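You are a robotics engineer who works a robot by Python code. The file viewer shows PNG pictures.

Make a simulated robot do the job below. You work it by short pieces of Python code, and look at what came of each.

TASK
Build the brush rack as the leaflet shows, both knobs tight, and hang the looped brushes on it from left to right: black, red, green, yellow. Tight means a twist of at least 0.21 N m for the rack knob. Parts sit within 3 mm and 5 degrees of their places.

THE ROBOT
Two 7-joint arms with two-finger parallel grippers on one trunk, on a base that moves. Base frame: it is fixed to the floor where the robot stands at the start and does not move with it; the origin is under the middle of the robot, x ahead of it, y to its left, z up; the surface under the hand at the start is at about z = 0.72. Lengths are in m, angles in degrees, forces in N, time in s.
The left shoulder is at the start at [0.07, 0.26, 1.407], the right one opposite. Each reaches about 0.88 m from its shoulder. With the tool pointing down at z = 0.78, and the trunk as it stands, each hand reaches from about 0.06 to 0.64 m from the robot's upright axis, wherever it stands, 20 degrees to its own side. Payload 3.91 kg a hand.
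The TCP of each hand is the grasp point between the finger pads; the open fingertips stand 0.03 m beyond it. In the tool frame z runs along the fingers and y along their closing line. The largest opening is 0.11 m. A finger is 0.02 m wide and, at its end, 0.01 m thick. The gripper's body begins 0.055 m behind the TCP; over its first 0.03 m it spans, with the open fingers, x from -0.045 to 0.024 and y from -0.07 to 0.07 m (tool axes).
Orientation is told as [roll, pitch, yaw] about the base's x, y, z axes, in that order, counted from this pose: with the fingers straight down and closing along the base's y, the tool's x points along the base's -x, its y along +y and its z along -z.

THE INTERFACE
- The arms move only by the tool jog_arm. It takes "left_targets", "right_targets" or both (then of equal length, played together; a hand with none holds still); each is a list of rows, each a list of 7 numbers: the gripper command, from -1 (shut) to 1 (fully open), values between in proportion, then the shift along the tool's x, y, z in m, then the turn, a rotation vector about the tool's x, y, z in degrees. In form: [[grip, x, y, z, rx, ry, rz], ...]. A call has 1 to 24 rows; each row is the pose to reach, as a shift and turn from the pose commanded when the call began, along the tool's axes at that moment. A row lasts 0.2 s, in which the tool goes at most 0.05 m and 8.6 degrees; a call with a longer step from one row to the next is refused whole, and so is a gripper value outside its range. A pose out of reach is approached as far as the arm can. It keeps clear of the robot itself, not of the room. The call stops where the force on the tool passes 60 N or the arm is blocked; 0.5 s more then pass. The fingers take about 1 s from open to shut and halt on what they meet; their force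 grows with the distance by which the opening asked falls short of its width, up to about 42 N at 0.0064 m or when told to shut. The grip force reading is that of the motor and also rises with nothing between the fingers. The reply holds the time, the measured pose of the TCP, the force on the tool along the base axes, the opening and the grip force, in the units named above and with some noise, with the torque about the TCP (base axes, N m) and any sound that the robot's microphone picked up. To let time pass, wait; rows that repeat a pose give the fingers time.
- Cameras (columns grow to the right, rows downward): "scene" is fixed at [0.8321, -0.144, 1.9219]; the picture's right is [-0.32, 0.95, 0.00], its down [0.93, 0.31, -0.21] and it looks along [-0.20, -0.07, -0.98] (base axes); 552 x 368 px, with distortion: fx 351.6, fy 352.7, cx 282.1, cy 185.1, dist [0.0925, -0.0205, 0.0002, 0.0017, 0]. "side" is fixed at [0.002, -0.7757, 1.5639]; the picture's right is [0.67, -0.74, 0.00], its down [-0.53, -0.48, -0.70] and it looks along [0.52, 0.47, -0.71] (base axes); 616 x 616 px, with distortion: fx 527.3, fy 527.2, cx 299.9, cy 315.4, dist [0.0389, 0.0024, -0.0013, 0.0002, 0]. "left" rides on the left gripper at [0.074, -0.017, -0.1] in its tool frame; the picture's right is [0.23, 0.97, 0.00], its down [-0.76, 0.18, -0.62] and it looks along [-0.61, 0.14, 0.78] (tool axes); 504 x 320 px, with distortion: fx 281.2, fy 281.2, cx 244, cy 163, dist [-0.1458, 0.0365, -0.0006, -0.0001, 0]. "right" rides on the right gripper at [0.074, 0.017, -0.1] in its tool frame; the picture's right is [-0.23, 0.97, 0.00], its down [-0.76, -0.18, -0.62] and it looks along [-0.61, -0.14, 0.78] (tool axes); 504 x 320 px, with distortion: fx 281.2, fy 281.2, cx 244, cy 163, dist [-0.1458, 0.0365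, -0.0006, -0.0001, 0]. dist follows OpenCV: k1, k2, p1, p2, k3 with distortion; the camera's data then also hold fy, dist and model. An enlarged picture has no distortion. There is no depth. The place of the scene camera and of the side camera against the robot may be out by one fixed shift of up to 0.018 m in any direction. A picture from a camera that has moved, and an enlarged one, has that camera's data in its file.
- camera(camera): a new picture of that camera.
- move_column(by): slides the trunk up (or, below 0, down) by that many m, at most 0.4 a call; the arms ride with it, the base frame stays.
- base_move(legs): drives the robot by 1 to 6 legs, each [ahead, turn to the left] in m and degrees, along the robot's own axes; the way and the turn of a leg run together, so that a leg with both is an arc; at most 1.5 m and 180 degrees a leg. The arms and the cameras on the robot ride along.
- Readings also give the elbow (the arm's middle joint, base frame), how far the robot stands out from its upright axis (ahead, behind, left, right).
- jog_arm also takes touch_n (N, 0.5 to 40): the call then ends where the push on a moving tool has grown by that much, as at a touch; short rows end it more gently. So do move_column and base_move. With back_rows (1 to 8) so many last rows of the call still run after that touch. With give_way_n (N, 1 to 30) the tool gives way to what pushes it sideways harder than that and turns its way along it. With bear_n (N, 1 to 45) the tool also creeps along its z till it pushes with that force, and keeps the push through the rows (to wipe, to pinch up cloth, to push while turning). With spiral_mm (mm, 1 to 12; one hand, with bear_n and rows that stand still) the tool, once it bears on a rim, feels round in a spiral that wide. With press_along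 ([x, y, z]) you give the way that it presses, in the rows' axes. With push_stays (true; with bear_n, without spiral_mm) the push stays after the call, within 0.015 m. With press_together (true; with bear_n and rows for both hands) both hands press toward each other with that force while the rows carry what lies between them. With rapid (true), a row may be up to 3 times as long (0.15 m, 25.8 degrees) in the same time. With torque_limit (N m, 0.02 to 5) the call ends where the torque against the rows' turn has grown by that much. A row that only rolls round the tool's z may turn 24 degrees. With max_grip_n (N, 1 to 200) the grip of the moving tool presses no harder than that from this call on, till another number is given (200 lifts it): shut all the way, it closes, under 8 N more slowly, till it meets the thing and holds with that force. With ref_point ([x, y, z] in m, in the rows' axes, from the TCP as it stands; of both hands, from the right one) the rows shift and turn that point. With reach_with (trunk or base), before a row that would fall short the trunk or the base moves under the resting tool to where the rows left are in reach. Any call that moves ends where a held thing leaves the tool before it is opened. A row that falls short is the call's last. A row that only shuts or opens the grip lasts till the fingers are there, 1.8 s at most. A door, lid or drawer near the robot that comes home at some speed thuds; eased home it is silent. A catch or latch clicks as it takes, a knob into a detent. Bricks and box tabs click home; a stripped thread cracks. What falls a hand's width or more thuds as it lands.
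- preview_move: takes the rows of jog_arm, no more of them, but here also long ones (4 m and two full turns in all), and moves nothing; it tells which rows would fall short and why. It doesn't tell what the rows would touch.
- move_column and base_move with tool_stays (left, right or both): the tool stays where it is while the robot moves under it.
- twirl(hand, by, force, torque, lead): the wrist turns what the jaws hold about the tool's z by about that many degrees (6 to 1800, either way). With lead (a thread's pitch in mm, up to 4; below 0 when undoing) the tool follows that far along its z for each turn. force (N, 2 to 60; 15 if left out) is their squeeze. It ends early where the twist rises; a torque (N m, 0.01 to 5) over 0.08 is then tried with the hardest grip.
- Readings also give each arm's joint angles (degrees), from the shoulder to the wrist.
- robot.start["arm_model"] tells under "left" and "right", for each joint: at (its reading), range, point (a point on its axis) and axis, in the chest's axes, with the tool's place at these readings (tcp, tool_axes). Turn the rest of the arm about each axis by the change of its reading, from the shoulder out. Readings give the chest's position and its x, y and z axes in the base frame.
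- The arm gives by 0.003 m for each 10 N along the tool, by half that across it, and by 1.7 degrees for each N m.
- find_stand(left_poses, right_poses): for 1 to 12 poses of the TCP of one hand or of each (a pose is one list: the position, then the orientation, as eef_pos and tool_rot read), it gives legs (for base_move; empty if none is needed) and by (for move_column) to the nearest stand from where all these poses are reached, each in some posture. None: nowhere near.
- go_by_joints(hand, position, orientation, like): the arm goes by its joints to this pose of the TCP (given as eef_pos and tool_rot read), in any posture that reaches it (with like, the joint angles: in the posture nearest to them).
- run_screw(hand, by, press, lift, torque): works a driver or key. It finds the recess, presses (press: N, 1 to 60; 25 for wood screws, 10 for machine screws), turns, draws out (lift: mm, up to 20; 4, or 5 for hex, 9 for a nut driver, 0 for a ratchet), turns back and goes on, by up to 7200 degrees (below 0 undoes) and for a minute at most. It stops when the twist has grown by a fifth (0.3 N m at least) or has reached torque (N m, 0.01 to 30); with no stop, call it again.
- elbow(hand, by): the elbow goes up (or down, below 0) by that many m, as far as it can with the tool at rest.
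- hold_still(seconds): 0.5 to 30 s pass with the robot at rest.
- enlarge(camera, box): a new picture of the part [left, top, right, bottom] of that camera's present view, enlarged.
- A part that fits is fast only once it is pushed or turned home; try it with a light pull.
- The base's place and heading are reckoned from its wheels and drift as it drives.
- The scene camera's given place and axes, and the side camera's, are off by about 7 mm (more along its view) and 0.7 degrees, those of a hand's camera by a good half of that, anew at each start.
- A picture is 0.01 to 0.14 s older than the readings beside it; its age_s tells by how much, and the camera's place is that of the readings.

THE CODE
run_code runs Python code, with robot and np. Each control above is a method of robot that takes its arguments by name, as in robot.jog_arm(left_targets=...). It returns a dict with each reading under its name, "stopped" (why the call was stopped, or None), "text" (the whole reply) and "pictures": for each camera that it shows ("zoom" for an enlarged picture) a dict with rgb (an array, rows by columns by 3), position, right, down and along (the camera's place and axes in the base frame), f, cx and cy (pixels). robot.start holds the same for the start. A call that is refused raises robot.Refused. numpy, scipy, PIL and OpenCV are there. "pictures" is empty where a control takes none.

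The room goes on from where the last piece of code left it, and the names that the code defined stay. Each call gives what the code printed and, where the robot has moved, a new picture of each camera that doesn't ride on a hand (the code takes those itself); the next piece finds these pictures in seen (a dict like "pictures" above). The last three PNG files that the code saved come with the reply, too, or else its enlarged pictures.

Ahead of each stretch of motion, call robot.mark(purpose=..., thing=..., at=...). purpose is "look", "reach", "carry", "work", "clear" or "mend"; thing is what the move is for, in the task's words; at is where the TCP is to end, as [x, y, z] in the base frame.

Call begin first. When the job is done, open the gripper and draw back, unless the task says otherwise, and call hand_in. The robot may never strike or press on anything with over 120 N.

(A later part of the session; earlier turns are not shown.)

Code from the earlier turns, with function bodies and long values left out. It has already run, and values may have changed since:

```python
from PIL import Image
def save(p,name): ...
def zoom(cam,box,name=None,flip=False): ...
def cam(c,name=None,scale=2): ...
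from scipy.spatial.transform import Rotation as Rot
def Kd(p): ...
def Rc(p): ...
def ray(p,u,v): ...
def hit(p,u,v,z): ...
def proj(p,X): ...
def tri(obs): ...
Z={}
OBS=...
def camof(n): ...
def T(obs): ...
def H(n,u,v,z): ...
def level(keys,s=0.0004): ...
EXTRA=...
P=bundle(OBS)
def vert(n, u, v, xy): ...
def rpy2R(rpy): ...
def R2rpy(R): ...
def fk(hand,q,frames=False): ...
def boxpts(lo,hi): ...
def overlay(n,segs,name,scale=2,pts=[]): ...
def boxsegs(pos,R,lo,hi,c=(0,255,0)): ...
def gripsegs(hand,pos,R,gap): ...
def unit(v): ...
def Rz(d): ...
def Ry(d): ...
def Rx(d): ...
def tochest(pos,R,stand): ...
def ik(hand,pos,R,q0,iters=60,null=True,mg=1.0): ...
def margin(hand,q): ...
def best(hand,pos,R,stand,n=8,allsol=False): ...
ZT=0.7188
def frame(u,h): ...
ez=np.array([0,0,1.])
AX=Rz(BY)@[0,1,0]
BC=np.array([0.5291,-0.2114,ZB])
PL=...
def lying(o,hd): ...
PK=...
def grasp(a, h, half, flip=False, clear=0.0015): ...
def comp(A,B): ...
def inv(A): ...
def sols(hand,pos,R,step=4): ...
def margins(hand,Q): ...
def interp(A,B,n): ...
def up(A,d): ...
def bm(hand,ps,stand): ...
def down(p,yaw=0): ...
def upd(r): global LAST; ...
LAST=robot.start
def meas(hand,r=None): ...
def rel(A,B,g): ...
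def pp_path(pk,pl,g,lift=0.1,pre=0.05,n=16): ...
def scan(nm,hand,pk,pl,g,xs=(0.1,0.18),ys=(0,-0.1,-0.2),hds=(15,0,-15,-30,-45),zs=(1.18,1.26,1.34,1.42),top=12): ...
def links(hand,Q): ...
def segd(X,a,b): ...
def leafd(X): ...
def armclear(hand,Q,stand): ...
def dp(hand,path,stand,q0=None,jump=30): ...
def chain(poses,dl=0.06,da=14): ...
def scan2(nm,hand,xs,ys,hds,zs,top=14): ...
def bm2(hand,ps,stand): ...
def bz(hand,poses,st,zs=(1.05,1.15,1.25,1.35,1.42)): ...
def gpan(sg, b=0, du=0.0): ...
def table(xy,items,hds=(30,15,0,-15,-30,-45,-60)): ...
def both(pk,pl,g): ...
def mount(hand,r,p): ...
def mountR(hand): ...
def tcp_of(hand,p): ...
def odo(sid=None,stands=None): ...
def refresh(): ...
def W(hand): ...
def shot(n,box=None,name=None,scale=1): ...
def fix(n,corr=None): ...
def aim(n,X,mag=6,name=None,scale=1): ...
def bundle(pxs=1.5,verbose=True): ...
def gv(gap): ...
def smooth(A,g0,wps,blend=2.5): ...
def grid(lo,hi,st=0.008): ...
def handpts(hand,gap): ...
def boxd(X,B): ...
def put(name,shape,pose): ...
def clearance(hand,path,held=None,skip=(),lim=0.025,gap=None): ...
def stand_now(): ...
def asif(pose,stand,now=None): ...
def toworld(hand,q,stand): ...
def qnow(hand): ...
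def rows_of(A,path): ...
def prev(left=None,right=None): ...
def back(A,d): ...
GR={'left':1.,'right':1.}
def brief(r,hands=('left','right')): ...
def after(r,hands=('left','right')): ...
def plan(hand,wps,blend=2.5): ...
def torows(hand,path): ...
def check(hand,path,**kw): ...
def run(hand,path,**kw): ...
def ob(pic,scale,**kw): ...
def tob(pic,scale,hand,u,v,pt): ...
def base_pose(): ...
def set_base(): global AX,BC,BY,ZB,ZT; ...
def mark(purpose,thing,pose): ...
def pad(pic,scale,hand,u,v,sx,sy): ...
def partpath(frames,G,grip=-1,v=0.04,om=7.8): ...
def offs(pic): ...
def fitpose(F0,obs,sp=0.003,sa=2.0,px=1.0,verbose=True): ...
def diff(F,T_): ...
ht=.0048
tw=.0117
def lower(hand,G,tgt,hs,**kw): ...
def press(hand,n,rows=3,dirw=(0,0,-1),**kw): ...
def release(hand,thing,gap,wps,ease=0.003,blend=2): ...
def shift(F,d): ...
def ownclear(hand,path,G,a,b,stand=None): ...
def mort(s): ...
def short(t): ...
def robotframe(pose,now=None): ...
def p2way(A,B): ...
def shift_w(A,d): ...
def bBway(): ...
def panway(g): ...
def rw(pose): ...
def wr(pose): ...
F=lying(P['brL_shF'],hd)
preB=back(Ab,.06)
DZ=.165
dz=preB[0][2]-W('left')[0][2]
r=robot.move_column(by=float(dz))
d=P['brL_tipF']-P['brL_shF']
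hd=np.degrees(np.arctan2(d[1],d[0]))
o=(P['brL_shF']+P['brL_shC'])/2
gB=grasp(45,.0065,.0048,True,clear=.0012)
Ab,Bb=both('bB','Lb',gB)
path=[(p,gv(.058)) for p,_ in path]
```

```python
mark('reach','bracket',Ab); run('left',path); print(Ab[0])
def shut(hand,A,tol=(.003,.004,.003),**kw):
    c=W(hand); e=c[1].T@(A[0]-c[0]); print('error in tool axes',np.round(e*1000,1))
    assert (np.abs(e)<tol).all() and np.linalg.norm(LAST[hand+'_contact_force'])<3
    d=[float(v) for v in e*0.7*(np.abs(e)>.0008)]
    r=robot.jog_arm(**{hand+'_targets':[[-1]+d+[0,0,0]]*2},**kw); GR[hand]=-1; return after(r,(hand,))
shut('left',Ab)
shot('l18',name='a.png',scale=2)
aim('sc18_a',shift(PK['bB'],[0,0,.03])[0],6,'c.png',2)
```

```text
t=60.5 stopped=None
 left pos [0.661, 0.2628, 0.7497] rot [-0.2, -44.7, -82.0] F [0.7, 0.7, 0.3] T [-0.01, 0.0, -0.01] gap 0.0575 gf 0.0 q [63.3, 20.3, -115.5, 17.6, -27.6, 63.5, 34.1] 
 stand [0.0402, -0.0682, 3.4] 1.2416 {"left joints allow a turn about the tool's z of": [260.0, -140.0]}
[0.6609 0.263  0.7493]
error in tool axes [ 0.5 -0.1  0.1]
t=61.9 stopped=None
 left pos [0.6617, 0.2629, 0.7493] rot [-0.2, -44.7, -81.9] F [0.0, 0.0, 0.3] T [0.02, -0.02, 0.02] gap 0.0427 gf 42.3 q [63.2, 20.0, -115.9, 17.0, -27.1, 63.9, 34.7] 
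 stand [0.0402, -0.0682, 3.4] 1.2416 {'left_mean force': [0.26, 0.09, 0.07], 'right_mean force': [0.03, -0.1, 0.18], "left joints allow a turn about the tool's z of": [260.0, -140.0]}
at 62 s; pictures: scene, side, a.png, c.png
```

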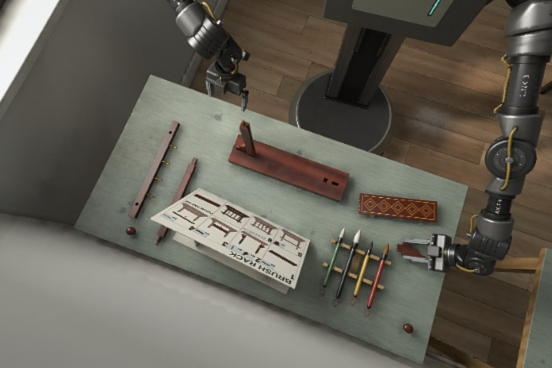

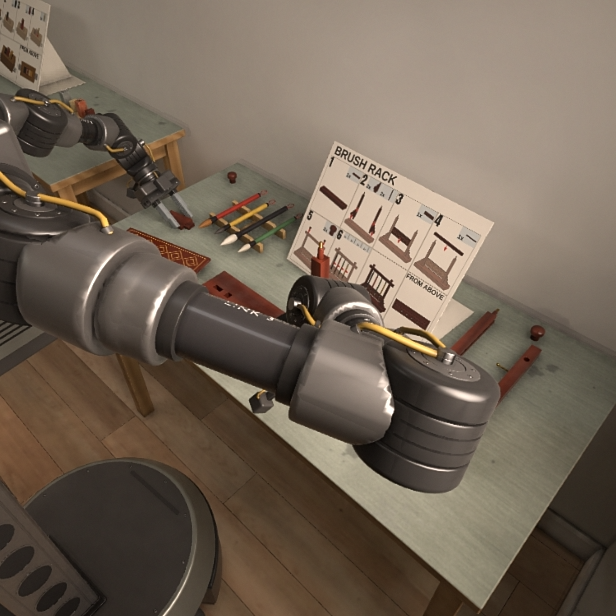

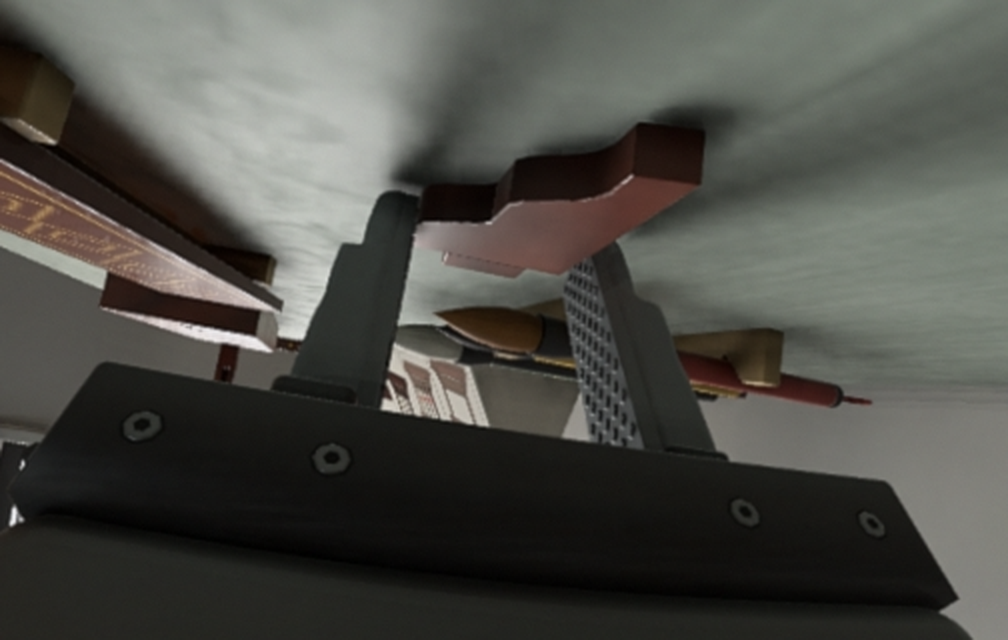

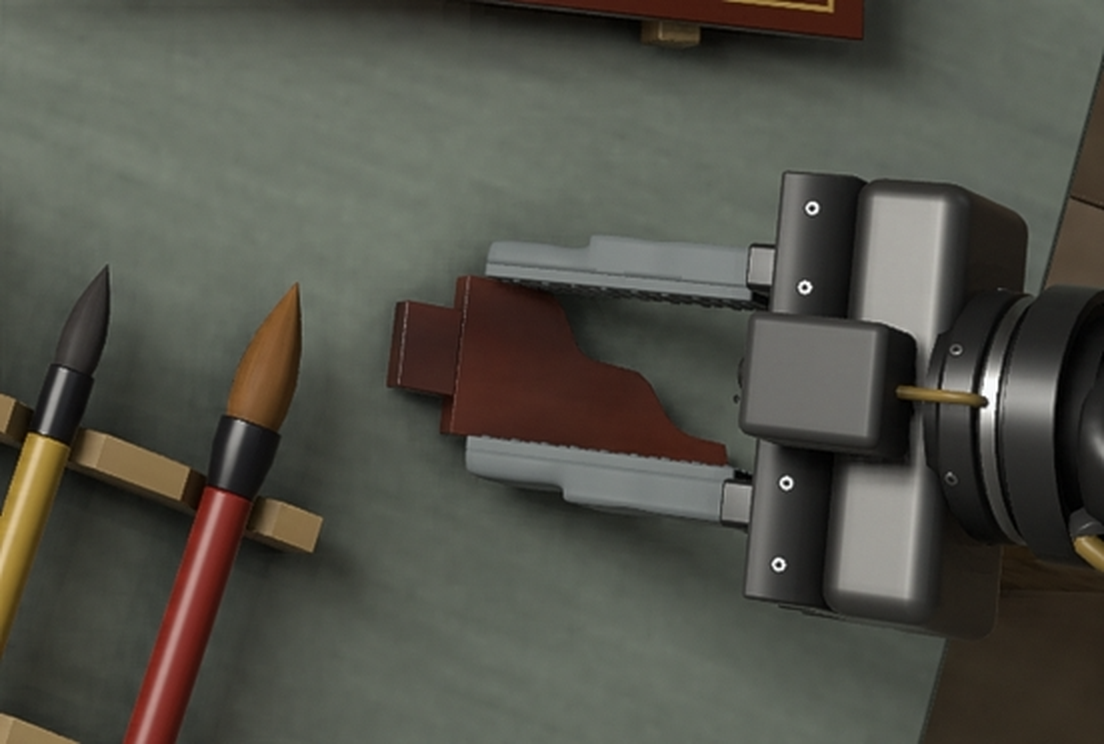

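```python
c=W('left'); F=PK['bB']; dy=c[1][:,1]@(c[0]-F[0]); F=(F[0]+c[1][:,1]*dy,F[1]); G_=comp(inv(F),c); print(G_[0])
F1=up(F,.085);F2=up(PL['Lb'],.06); fr=interp(F1,F2,10)
first=(up(F,.05)[0]+[-.005,0,0],F[1]@Rot.from_rotvec(Rot.from_matrix(F[1].T@fr[0][1]).as_rotvec()*0.5).as_matrix())
wps=partpath([first],G_,v=.025)+partpath(fr[1:-1],G_)+partpath([up(PL['Lb'],.048)],G_,v=.03)+partpath([up(PL['Lb'],.024)],G_,v=.014)
path=plan('left',wps)
ok=check('left',path,held=('br',G_),skip=('bB',),gap=.043)
print(short(prev(left=[wr(p) for p,_ in path[::2]]+[wr(comp(up(PL['Lb'],-.004),G_))])))
```

```text
[0.     0.0247 0.031 ]
22 rows, max step 0.029 m 7.6 deg (rv 7.6)
 preview: every row is in reach
 clearance: finger-table 6.1mm@0; held-table 4.7mm@0; held-brushes 9.3mm@0; held-base 8.0mm@21;
OK
at 62 s; pictures: scene, side
```

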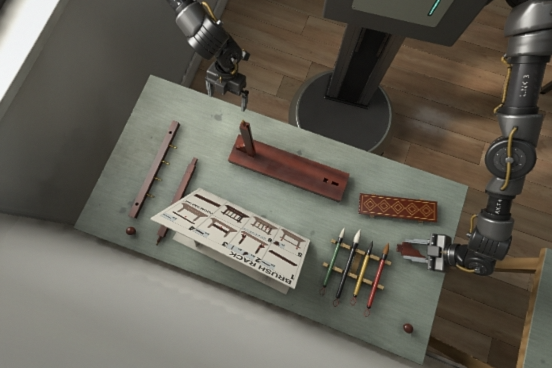

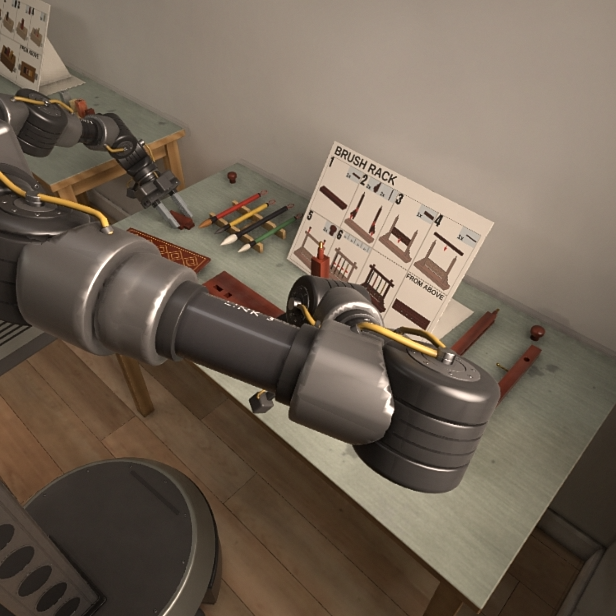

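```python
mark('carry','bracket',path[-1][0])
run('left',path); print(path[-1][0][0],R2rpy(path[-1][0][1]))
aim('l19_a',PL['Lb'][0]+[0,-0.005,0.03],2.4,'a.png',2)
aim('sc19_a',PL['Lb'][0]+[0,0.0,0.04],6,'b.png',2)
aim('sd19_a',PL['Lb'][0]+[0,0.0,0.035],6,'c.png',2)
```

```text
t=67.0 stopped=None
 left pos [0.5069, -0.0401, 0.8085] rot [0.5, 45.7, 178.8] F [-0.5, 0.7, -0.1] T [-0.02, 0.0, 0.04] gap 0.0427 gf 42.3 q [77.9, -13.5, -129.7, 100.2, -80.3, -59.5, 34.9] 
 stand [0.0402, -0.0682, 3.4] 1.2391 {"left joints allow a turn about the tool's z of": [210.0, -140.0]}
[ 0.5082 -0.0408  0.8083] [  0.1643  45.3098 178.3846]
at 67 s; pictures: scene, side, a.png, b.png, c.png
```

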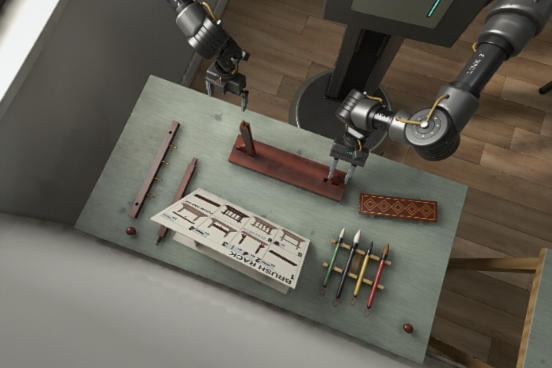

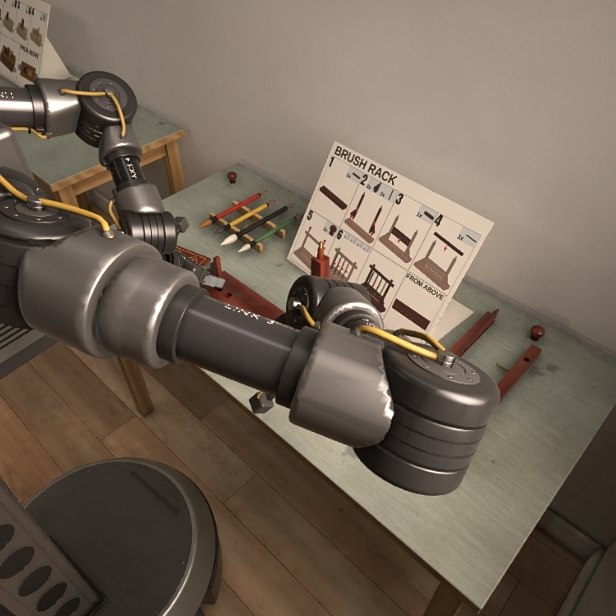

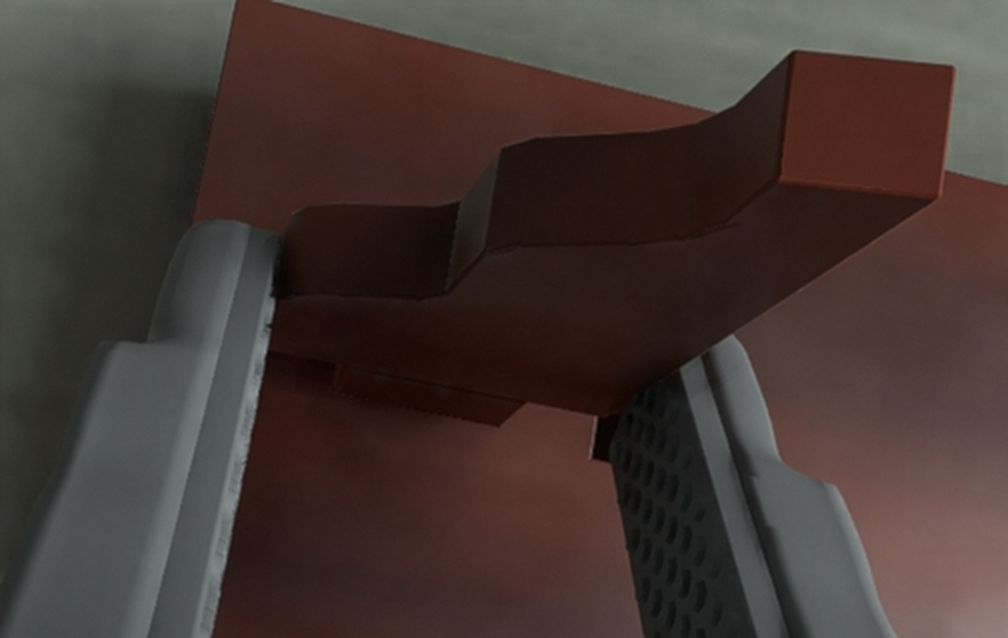

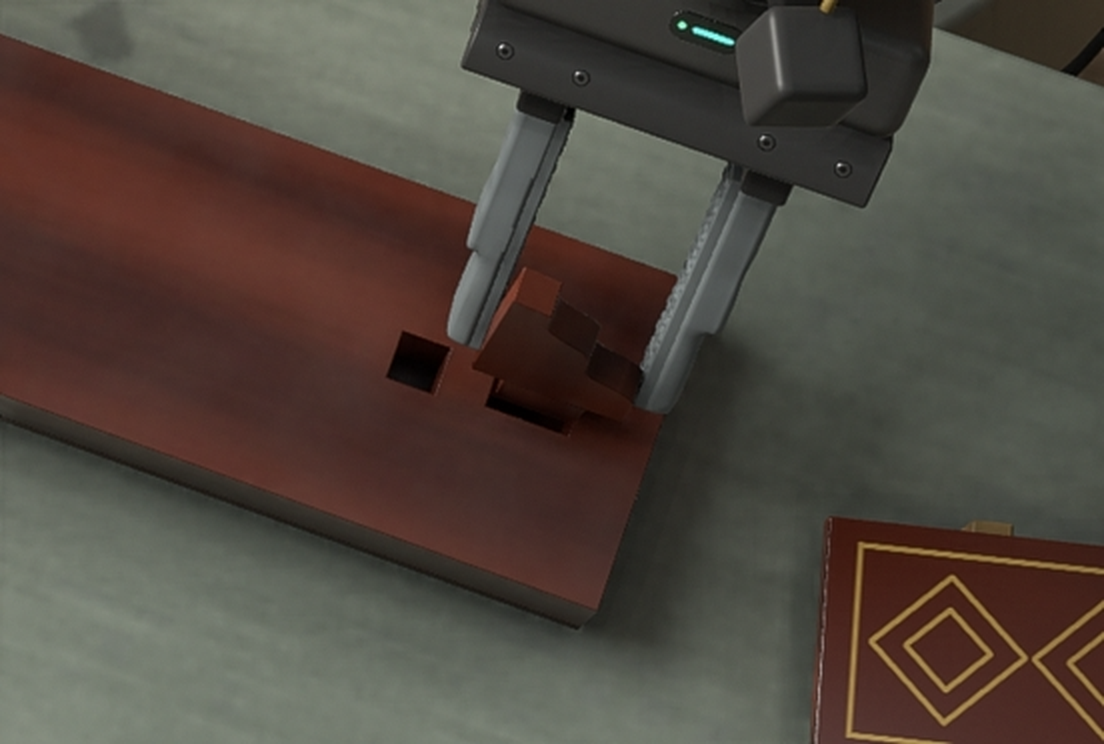

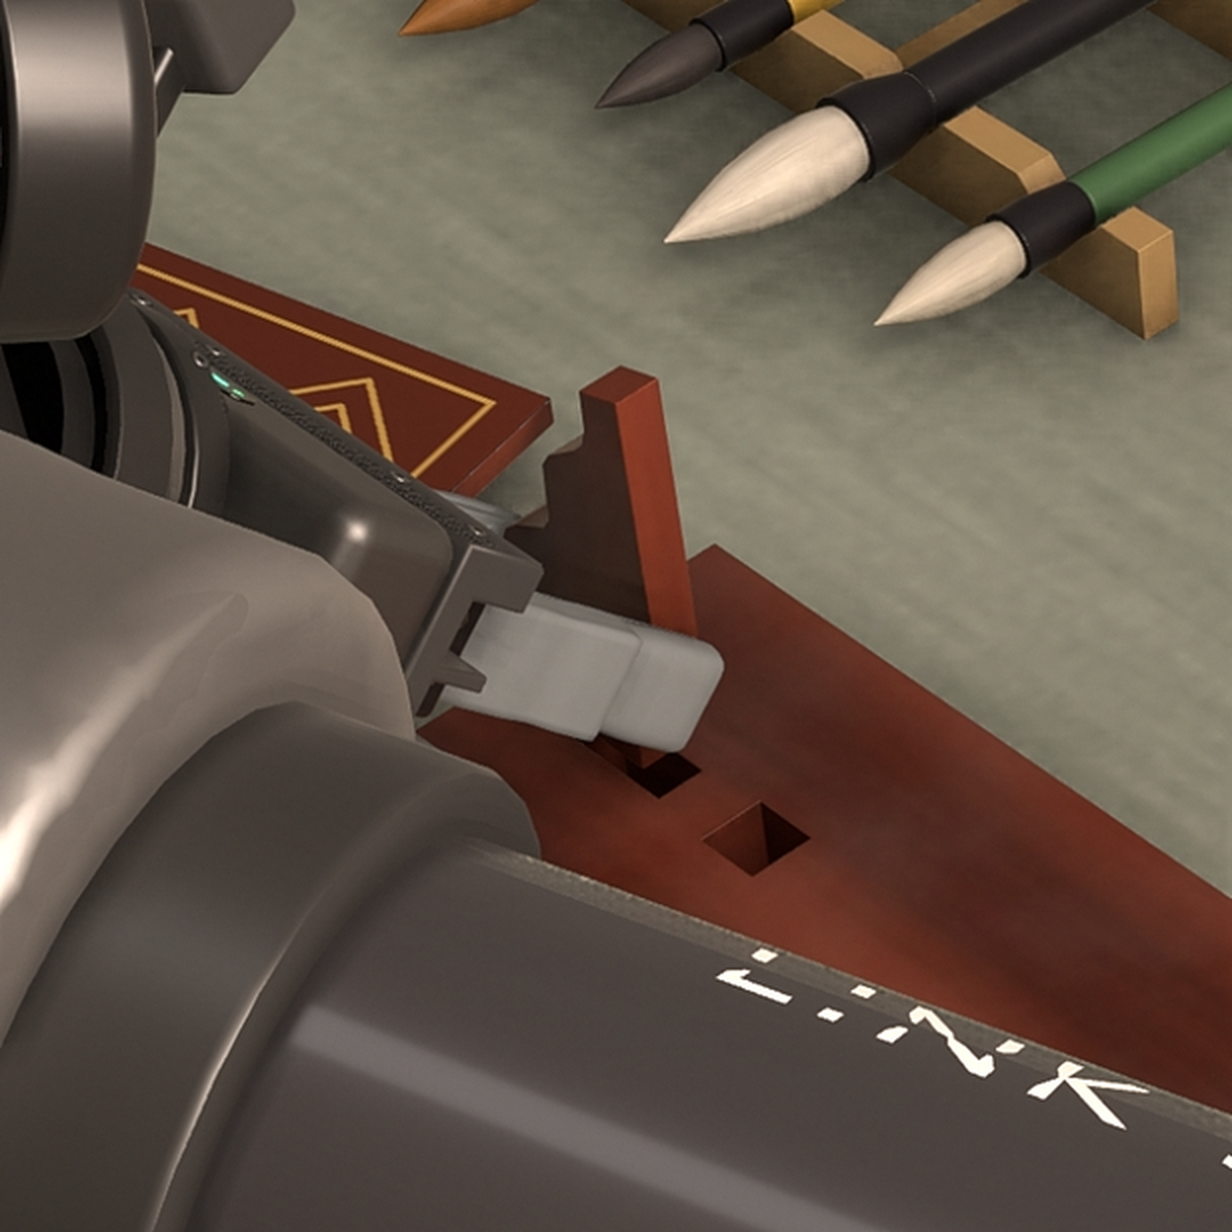

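```python
ob('l19_a',2,mLp_NL=(591,458))
ob('sc19_a',2,mLp_NR=(402,331),mLp_NL=(452,348),mLp_FL=(435,393),mLp_FR=(386,376),mLb_FR=(485,404),mLb_FL=(567,435),BLF=(597,609))
ob('sd19_a',2,mLb_NR=(659,798),mLb_FR=(701,769),mLp_FL=(760,801),mLp_NL=(703,840),mLp_NR=(753,876),mLp_FR=(810,838),BLF=(715,544))
bundle(verbose=False); set_base(); PL['bar']=(BC+[0,0,.262],frame(AX,ez))
tgt=(mort('mLb'),PL['Lb'][1]); F0=comp(W('left'),inv(G_)); diff(F0,tgt)
TS=(-.022,.0776); TC=(-.0116,.075)
def bp(a,t): return (a[0],t*ht,a[1])
Fh=fitpose(F0,[('l19_a',2,940,198,bp(TS,1)),('l19_a',2,955,67,bp(TS,-1)),('l19_a',2,779,181,bp(TC,1)),('l19_a',2,794,51,bp(TC,-1)),('l19_a',2,334,392,(tw,ht,-.016)),('l19_a',2,500,428,(-tw,ht,-.016)),('l19_a',2,600,416,(-.022,ht,0)),
 ('sc19_a',2,514,301,bp(TS,-1)),('sc19_a',2,526,267,bp(TS,1)),('sc19_a',2,561,279,bp(TC,1)),('sc19_a',2,473,368,(-.022,-ht,0)),('sc19_a',2,496,394,(-tw,-ht,-.016)),
 ('sd19_a',2,617,403,bp(TS,1)),('sd19_a',2,658,377,bp(TS,-1)),('sd19_a',2,581,390,bp(TC,1)),('sd19_a',2,621,365,bp(TC,-1)),('sd19_a',2,645,768,(-tw,ht,-.016))])
diff(Fh,tgt); print('tenon end',np.round(tgt[1].T@(shift(Fh,[0,0,-.016])[0]-tgt[0])*1000,2))
```

```text
centre [ 0.5275 -0.2105  0.7534] [ 0.5275 -0.2106  0.7534] yaw -1.8451941435538755 spacing 0.2694873399708241 0.337488972471147
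mLp [14.5 14.6 14.3 14.4] mRp [14.5 14.4 14.6 14.5] mLb [24.5 24.4 10.7 10.6] mRb [24.6 24.9 10.9 10.4] part vs place: mm [ 0.94  1.26 24.3 ] deg [-0.38  0.2   0.19]
offsets {'sd19_a': [-0.4, -0.6], 'l19_a': [-0.2, -1.6], 'sc19_a': [-0.2, -0.4]} moved [-1.04  0.09 -0.05] [-0.1   0.17  0.58] res [[-0.9, 0.7], [-1.3, 0.6], [0.3, 0.1], [0.9, 0.4], [-0.5, 0.5], [-0.1, -1.6], [2.4, 0.2], [-0.4, 0.2], [-0.7, 0.3], [0.0, 2.1], [-1.2, -0.2], [0.7, -0.9], [0.4, -0.6], [0.6, -0.5], [0.0, -1.0], [0.6, -1.3], [-1.0, -0.8]]
part vs place: mm [ 0.99  2.3  24.25] deg [-0.21  0.3   0.77]
tenon end [0.91 2.24 8.25]
at 67 s; pictures: none, as the robot has not moved
```

```python
G_=comp(inv(Fh),W('left'))
path=[(comp(shift(tgt,d),G_),-1) for d in [(.0003,.0007,.023),(0,0,.021),(0,0,.019),(0,0,.017),(0,0,.015),(0,0,.012),(0,0,.008),(0,0,.004),(0,0,.001),(0,0,-.001),(0,0,-.003)]]
assert check('left',path,skip=('bB',),gap=.043)
mark('carry','bracket',comp(tgt,G_))
r=run('left',path,touch_n=5); diff(comp(W('left'),inv(G_)),tgt)
aim('sc20_a',PL['Lb'][0]+[0,0.0,0.04],6,'b.png',1)
aim('sd20_a',PL['Lb'][0]+[0,0.0,0.035],6,'c.png',1)
```

```text
11 rows, max step 0.004 m 0.9 deg (rv 0.9)
 preview: every row is in reach
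 clearance: finger-base -0.2mm@10;
t=68.8 stopped=stopped in row 7 (left hand): the force on the tool changed by as much as was asked; the commanded pose now lies on the row's line, as far along as the tool got
 left pos [0.5088, -0.0402, 0.8] rot [0.1, 45.4, 177.4] F [-0.3, 0.4, -0.9] T [0.03, 0.01, 0.0] gap 0.0427 gf 42.3 q [77.6, -12.9, -130.5, 98.9, -76.0, -59.9, 29.8] 
 stand [0.0402, -0.0682, 3.4] 1.2391 {"left joints allow a turn about the tool's z of": [210.0, -150.0], 'stopped in row 7 (left hand)': "the force on the tool changed by as much as was asked; the commanded pose now lies on the row's line, as far along as the tool got"}
part vs place: mm [ 0.68  0.53 15.64] deg [ 0.08  0.02 -0.33]
at 69 s; pictures: scene, side, b.png, c.png
```

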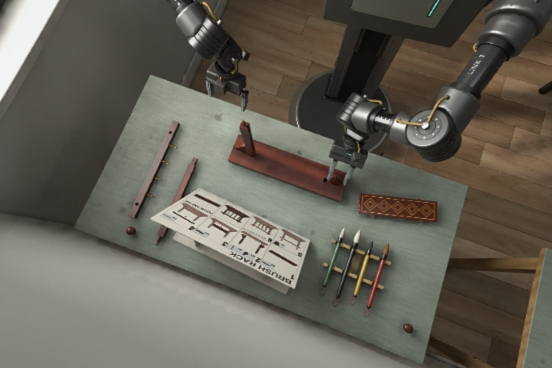

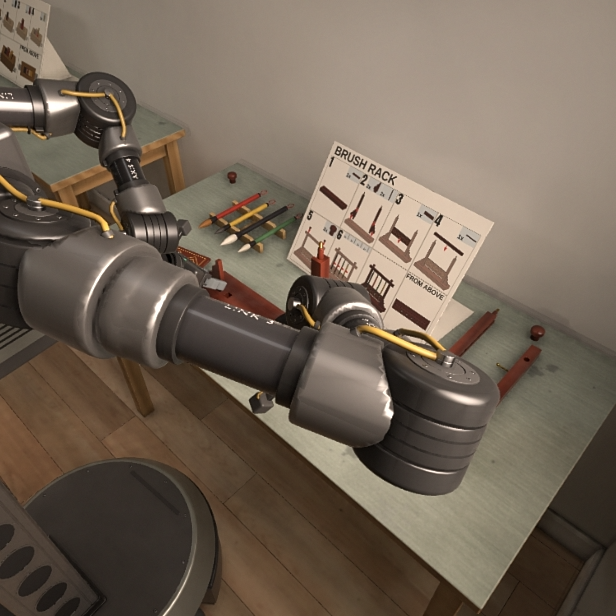

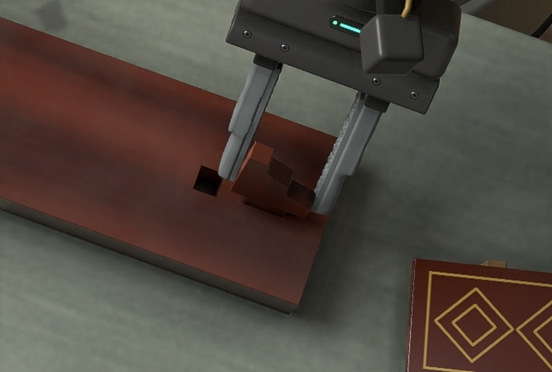

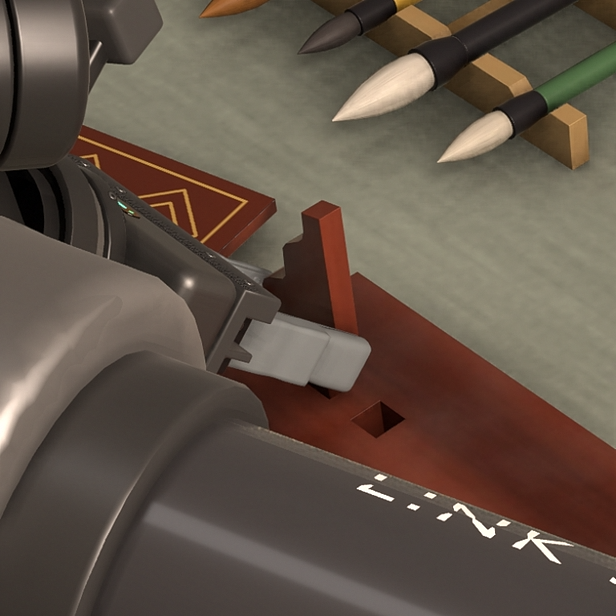

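```python
z=aim('l20_a',PL['Lb'][0]+[0,-0.005,0.003],4.5)
Image.fromarray(np.clip((z['rgb']/255.)**0.6*290,0,255).astype(np.uint8)).resize((1008,638),Image.LANCZOS).save('a.png')
z=Z['sc20_a']; Image.fromarray(np.clip((z['rgb'][120:260,170:350]/255.)**0.6*290,0,255).astype(np.uint8)).resize((1080,840),Image.BICUBIC).save('b.png')
z=Z['sd20_a']; Image.fromarray(np.clip((z['rgb'][330:450,270:420]/255.)**0.6*290,0,255).astype(np.uint8)).resize((900,720),Image.BICUBIC).save('c.png')
```

```text
at 69 s; pictures: a.png, b.png, c.png
```

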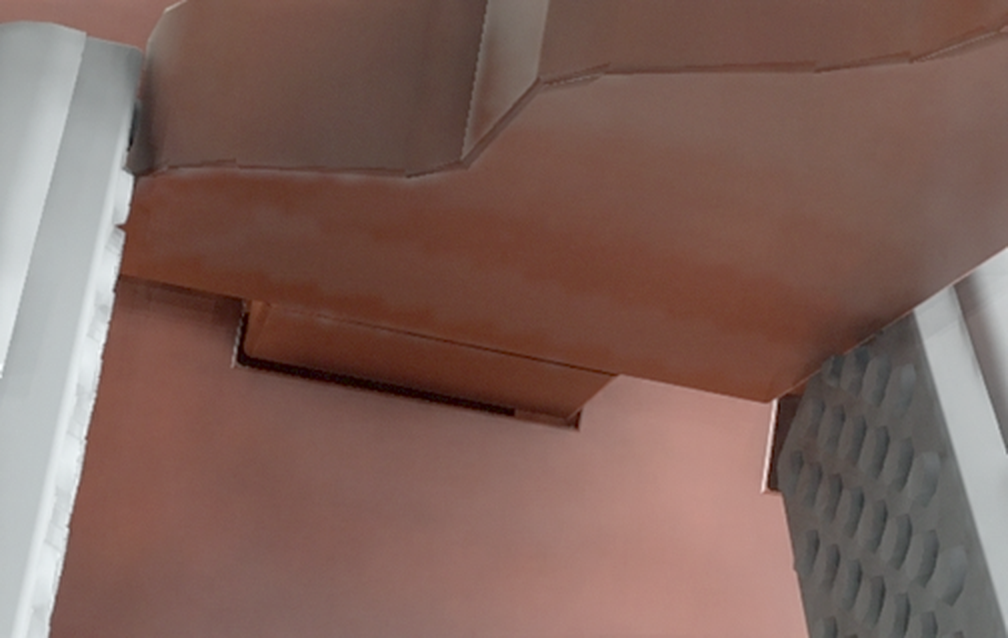

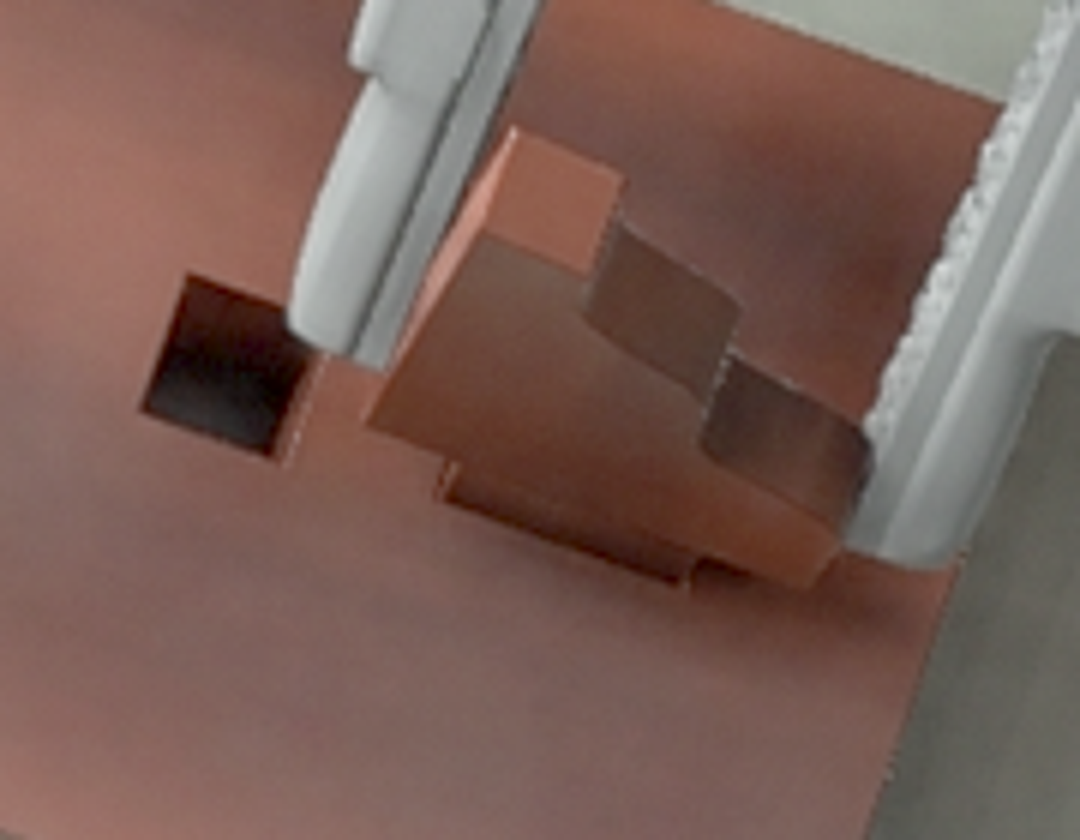

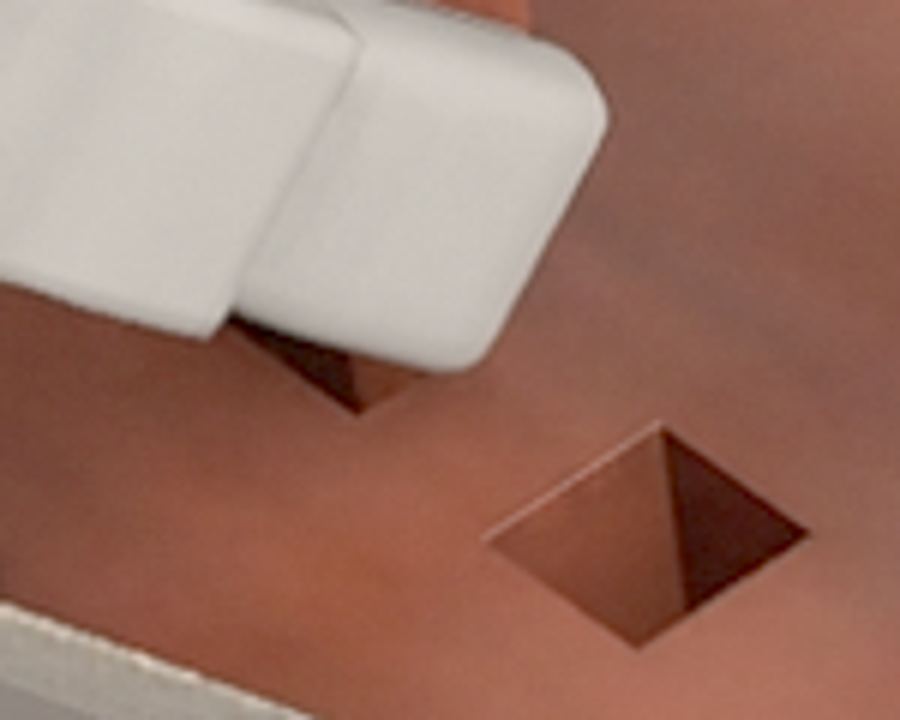

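```python
c=W('left'); t_=tgt[1][:,1]
path=[(shift_w(c,t_*.0006+[0,0,h]),-1) for h in (.0003,-.001,-.003,-.006,-.01,-.0135,-.016,-.018)]
r=run('left',path,touch_n=6); diff(comp(W('left'),inv(G_)),tgt)
aim('sc21_a',PL['Lb'][0]+[0,0.0,0.04],6,'b.png',1)
aim('sd21_a',PL['Lb'][0]+[0,0.0,0.035],6,'c.png',1)
```

```text
t=71.1 stopped=stopped in row 8 (left hand): the force on the tool changed by as much as was asked; the commanded pose now lies on the row's line, as far along as the tool got
 left pos [0.5086, -0.0402, 0.7853] rot [-0.1, 45.5, 177.4] F [0.3, -0.7, 0.3] T [-0.02, -0.02, 0.04] gap 0.0427 gf 42.0 q [74.0, -10.5, -128.1, 96.6, -74.3, -63.1, 23.6] 
 stand [0.0402, -0.0682, 3.4] 1.2387 {"left joints allow a turn about the tool's z of": [210.0, -360.0], 'stopped in row 8 (left hand)': "the force on the tool changed by as much as was asked; the commanded pose now lies on the row's line, as far along as the tool got"}
part vs place: mm [0.71 0.68 0.97] deg [ 0.01 -0.07 -0.22]
at 71 s; pictures: scene, side, b.png, c.png
```

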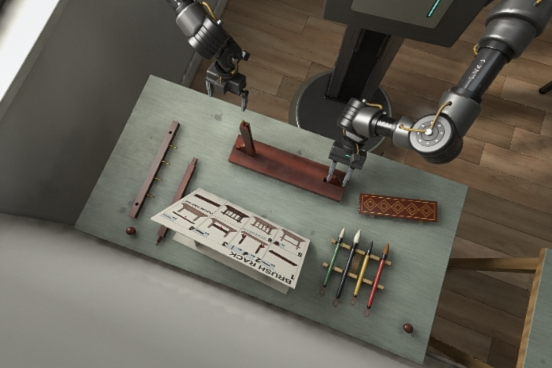

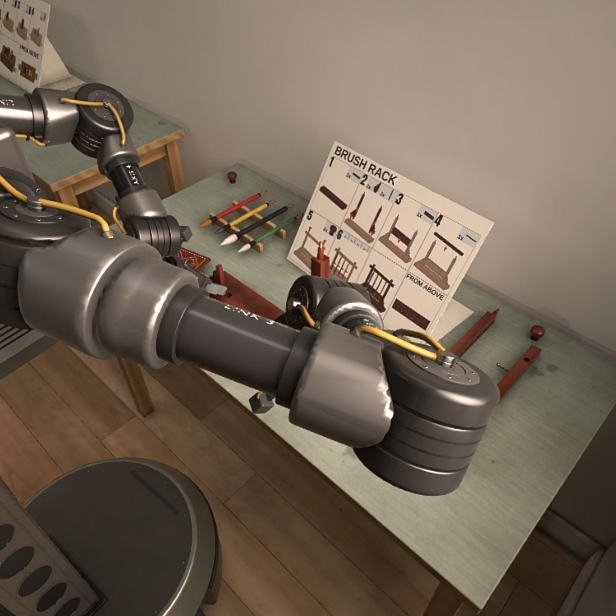

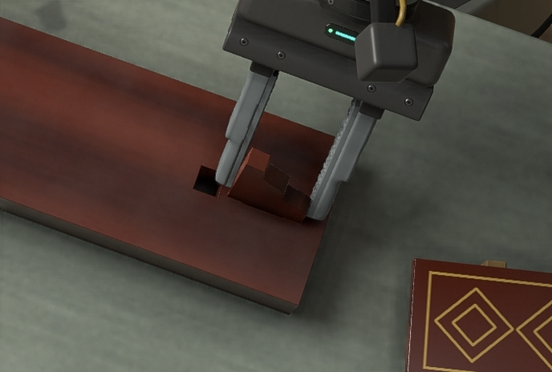

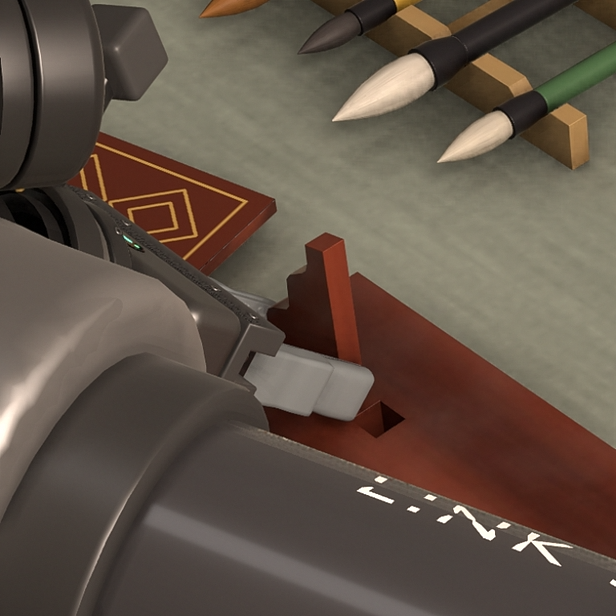

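```python
mark('work','bracket',W('left'))
r=press('left',10,rows=2); diff(comp(W('left'),inv(G_)),tgt)
put('bB','br',PL['Lb']); c=W('left'); ease=max(0,LAST['left_contact_force'][2])*0.00027
release('left','bracket',.058,[(back(up(c,ease),.06),gv(.058),.025)],ease=ease)
pc=np.mean([P['pan_'+k] for k in ('LF','LN','RF','RN')],0); ax=unit(P['pan_LF']+P['pan_LN']-P['pan_RF']-P['pan_RN']); ax[2]=0
print('panel',pc,np.degrees(np.arctan2(-ax[0],ax[1])),[np.linalg.norm(P['pan_'+a]-P['pan_'+b]) for a,b in (('LF','RF'),('LN','RN'),('LF','LN'),('RF','RN'))])
PK['pan']=(pc-[0,0,.003],frame(ax,np.cross(ax,ez))); put('pan','pan',PK['pan'])
put('p2','post',PL['Lp'])
for b in (30,36,42):
    gP=gpan(1,b); A,B=both('pan','pan',gP)
    print(b,'pick',clearance('left',[(A,gv(.09))],skip=('p2',)),'\n   place',clearance('left',[(B,gv(.08)),(up(B,.1),gv(.07))],skip=('pan',)))
    print('   ',short(prev(left=[wr(p) for p in panway(gP)])))
put('p2','post',PK['p2'])
aim('sc22_a',PL['Lb'][0]+[0,0.0,0.04],6,'b.png',1)
aim('l22_a',PL['Lb'][0]+[0,0.0,0.03],3,'c.png',1)
```

```text
t=71.6 stopped=None
 left pos [0.5092, -0.0399, 0.7843] rot [0.1, 45.8, 177.6] F [-0.2, 2.8, 9.8] T [-0.11, -0.21, 0.07] gap 0.0427 gf 41.8 q [73.7, -10.6, -128.2, 96.3, -74.5, -63.7, 24.0] 
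 stand [0.0402, -0.0682, 3.4] 1.2389 {'left_mean force': [-0.07, 1.3, 5.17], 'right_mean force': [0.0, -0.46, 0.09], "left joints allow a turn about the tool's z of": [210.0, -360.0]}
part vs place: mm [ 1.03 -0.06  0.14] deg [-0.31  0.04 -0.18]
t=74.9 stopped=None
 left pos [0.4657, -0.0384, 0.8261] rot [-0.2, 45.3, 177.3] F [-0.3, 0.1, 0.2] T [-0.02, 0.0, -0.02] gap 0.0575 gf 0.0 q [35.3, 11.7, -75.8, 112.3, -49.0, -97.6, -59.5] 
 stand [0.0402, -0.0682, 3.4] 1.2412 {"left joints allow a turn about the tool's z of": [120.0, -280.0]}
panel [0.5407 0.1813 0.7402] 12.195913599110584 [np.float64(0.25620056240654826), np.float64(0.25618069923942227), np.float64(0.06889780551850601), np.float64(0.06937616242532076)]
30 pick finger-table 7.8mm@0; finger-pan 10.0mm@0; 
   place finger-base 10.0mm@0; body-base 10.7mm@0;
    l r1,2,3,4,5,6,7 body 0.038m 19.0d
36 pick finger-table 7.8mm@0; finger-pan 10.0mm@0; 
   place finger-base 10.0mm@0; body-base 8.1mm@0;
    l r1,2,3,4,5,6,7 body 0.051m 26.0d
42 pick finger-table 7.8mm@0; finger-pan 10.0mm@0; 
   place finger-base 10.0mm@0; body-base 8.0mm@0; cam-p2 16.3mm@0; cam-bB 22.6mm@0;
    l r1,2,3,4,5,6,7 body 0.064m 34.0d
at 75 s; pictures: scene, side, b.png, c.png
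```

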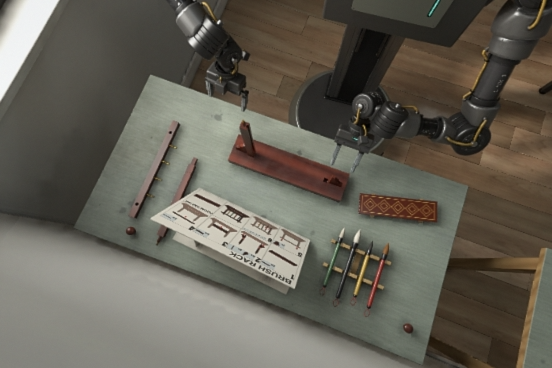

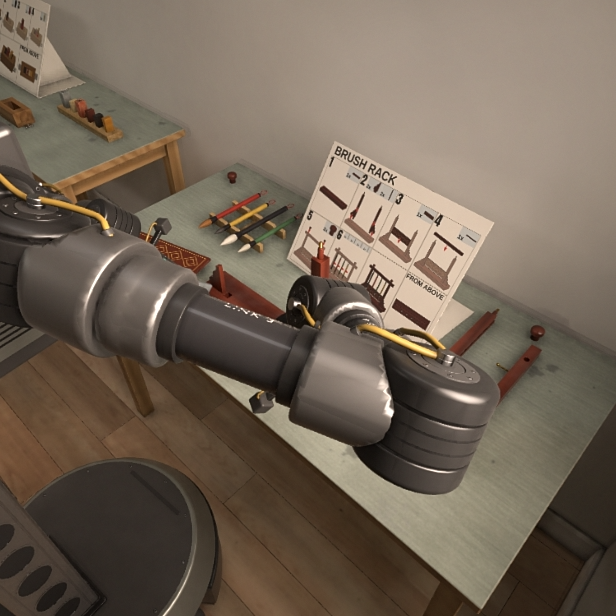

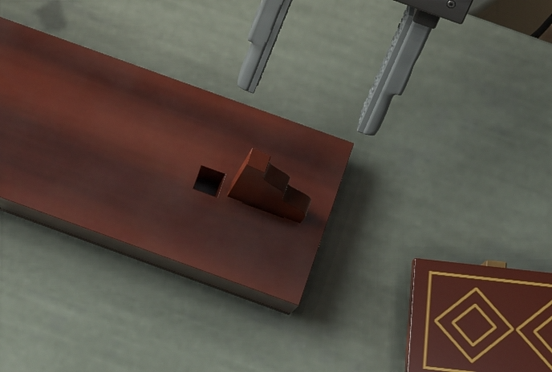

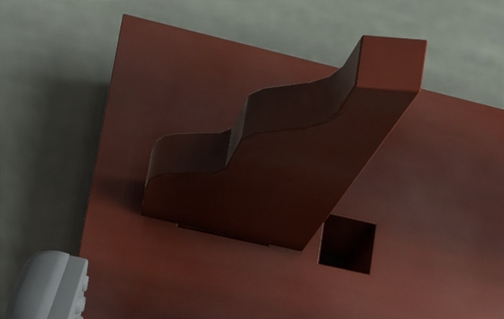

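```python
gP=gpan(1,38); Ap,Bp=both('pan','pan',gP); preP=back(Ap,.07)
c=W('left')
for via in [(np.array([.44,.12,.87]),interp(c,preP,4)[0][1]),(np.array([.46,.15,.86]),c[1]),(np.array([.42,.15,.86]),interp(c,preP,3)[0][1])]:
    print(short(prev(left=[wr(p) for p in [via,preP]+panway(gP)[1:]])))
PK['p2']=lying(np.r_[((P['p2_sh_L']+P['p2_sh_R'])/2)[:2],ZT+.0107],-1.85); put('p2','post',PK['p2']); print(PK['p2'][0])
for a,h in ((-8,.095),(-10,.095),(-6,.093)):
    g2=grasp(a,h,.0107,clear=.003); A,B=both('p2','Lp',g2)
    print(a,h,'pick',clearance('right',[(A,gv(.038))]),'\n   place',clearance('right',[(B,gv(.034))],skip=('p2',)))
    print('   ',short(prev(left=[wr(via),wr(preP)],right=[wr(p) for p in p2way(A,B)])))
```

```text
l r2,3,4,5,6,7,8 body 0.081m 48.0d
l r2,3,4,5,6,7,8 joint 6 at its end 0.042m 44.0d
l r2,3,4,5,6,7,8 joint 6 at its end 0.089m 51.0d
[ 0.6224 -0.5311  0.7301]
-8 0.095 pick finger-table 3.0mm@0; finger-leaflet 13.8mm@0; finger-p2 8.3mm@0; body-leaflet 7.5mm@0; 
   place finger-bB 7.3mm@0; cam-table 5.5mm@0;
    l r2,3,4,5,6,7,8 joint 6 at its end 0.09m 51.0d
-10 0.095 pick finger-table 3.0mm@0; finger-leaflet 13.9mm@0; finger-p2 8.3mm@0; body-leaflet 10.4mm@0; 
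   place finger-bB 7.0mm@0; cam-table 1.3mm@0;
    l r2,3,4,5,6,7,8 joint 6 at its end 0.09m 51.0d
-6 0.093 pick finger-table 3.0mm@0; finger-leaflet 13.9mm@0; finger-p2 8.3mm@0; body-leaflet 6.4mm@0; 
   place finger-bB 5.5mm@0; cam-table 7.8mm@0;
    l r2,3,4,5,6,7,8 joint 6 at its end 0.09m 51.0d
at 75 s; pictures: scene, side
```

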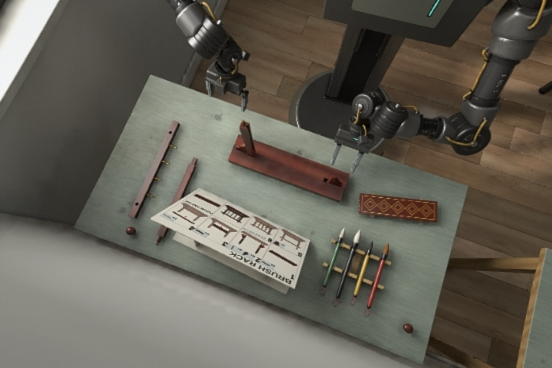

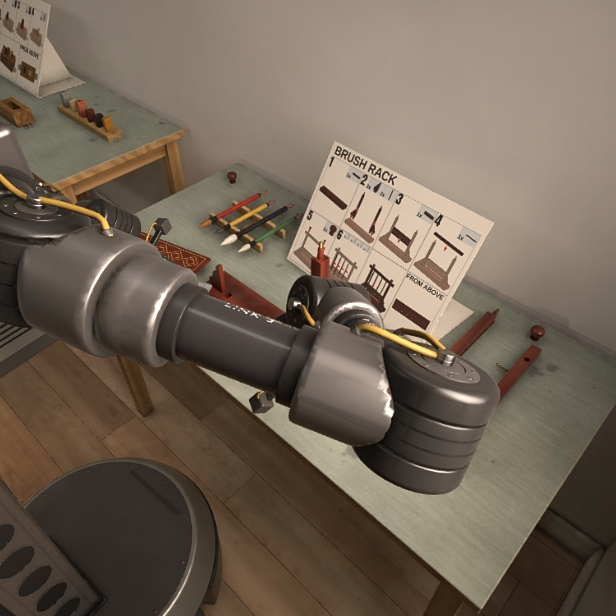

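```python
def jvias(hand,target,qlike,n=6):
    Q=sols(hand,*tochest(*wr(target),stand_now()),step=2); q1=Q[np.argmin(np.linalg.norm(Q-qlike,axis=1))]; q0=qnow(hand)
    return [rw(toworld(hand,q0+(q1-q0)*k/n,stand_now())) for k in range(1,n)]+[target],q1
Q=sols('left',*tochest(*wr(preP),stand_now()),step=8); print(np.c_[np.round(Q),margins('left',Q)])
for ql in ([60,35,-105,70,-45,10,20],[40,40,-70,90,-60,-30,0]):
    vs,q1=jvias('left',preP,np.array(ql)); print(np.round(q1),[np.round(v[0],3).tolist() for v in vs])
    print(short(prev(left=[wr(p) for p in vs+panway(gP)[1:]])))
```

```text
[[  36.       45.      -40.       86.      -72.       -2.       28.       11.5733]
 [  50.       52.      -68.       90.      -55.        7.       36.       29.4039]
 [  65.       54.      -96.       92.      -38.       13.       44.       46.1326]
 [  80.       51.     -121.       93.      -21.       16.       52.       25.711 ]
 [  89.       45.     -142.       94.       -5.       17.       60.        4.7831]
 [  86.        1.      137.       84.       80.       -7.      100.        4.0602]]
[ 61.  54. -89.  91. -42.  12.  42.] [[0.484, -0.007, 0.788], [0.499, 0.034, 0.762], [0.512, 0.082, 0.751], [0.521, 0.134, 0.756], [0.527, 0.186, 0.776], [0.528, 0.239, 0.812]]
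OK
[ 42.  49. -54.  88. -63.   3.  32.] [[0.488, -0.003, 0.79], [0.505, 0.04, 0.764], [0.516, 0.088, 0.752], [0.523, 0.138, 0.756], [0.527, 0.189, 0.776], [0.528, 0.239, 0.812]]
OK
at 75 s; pictures: scene, side
```

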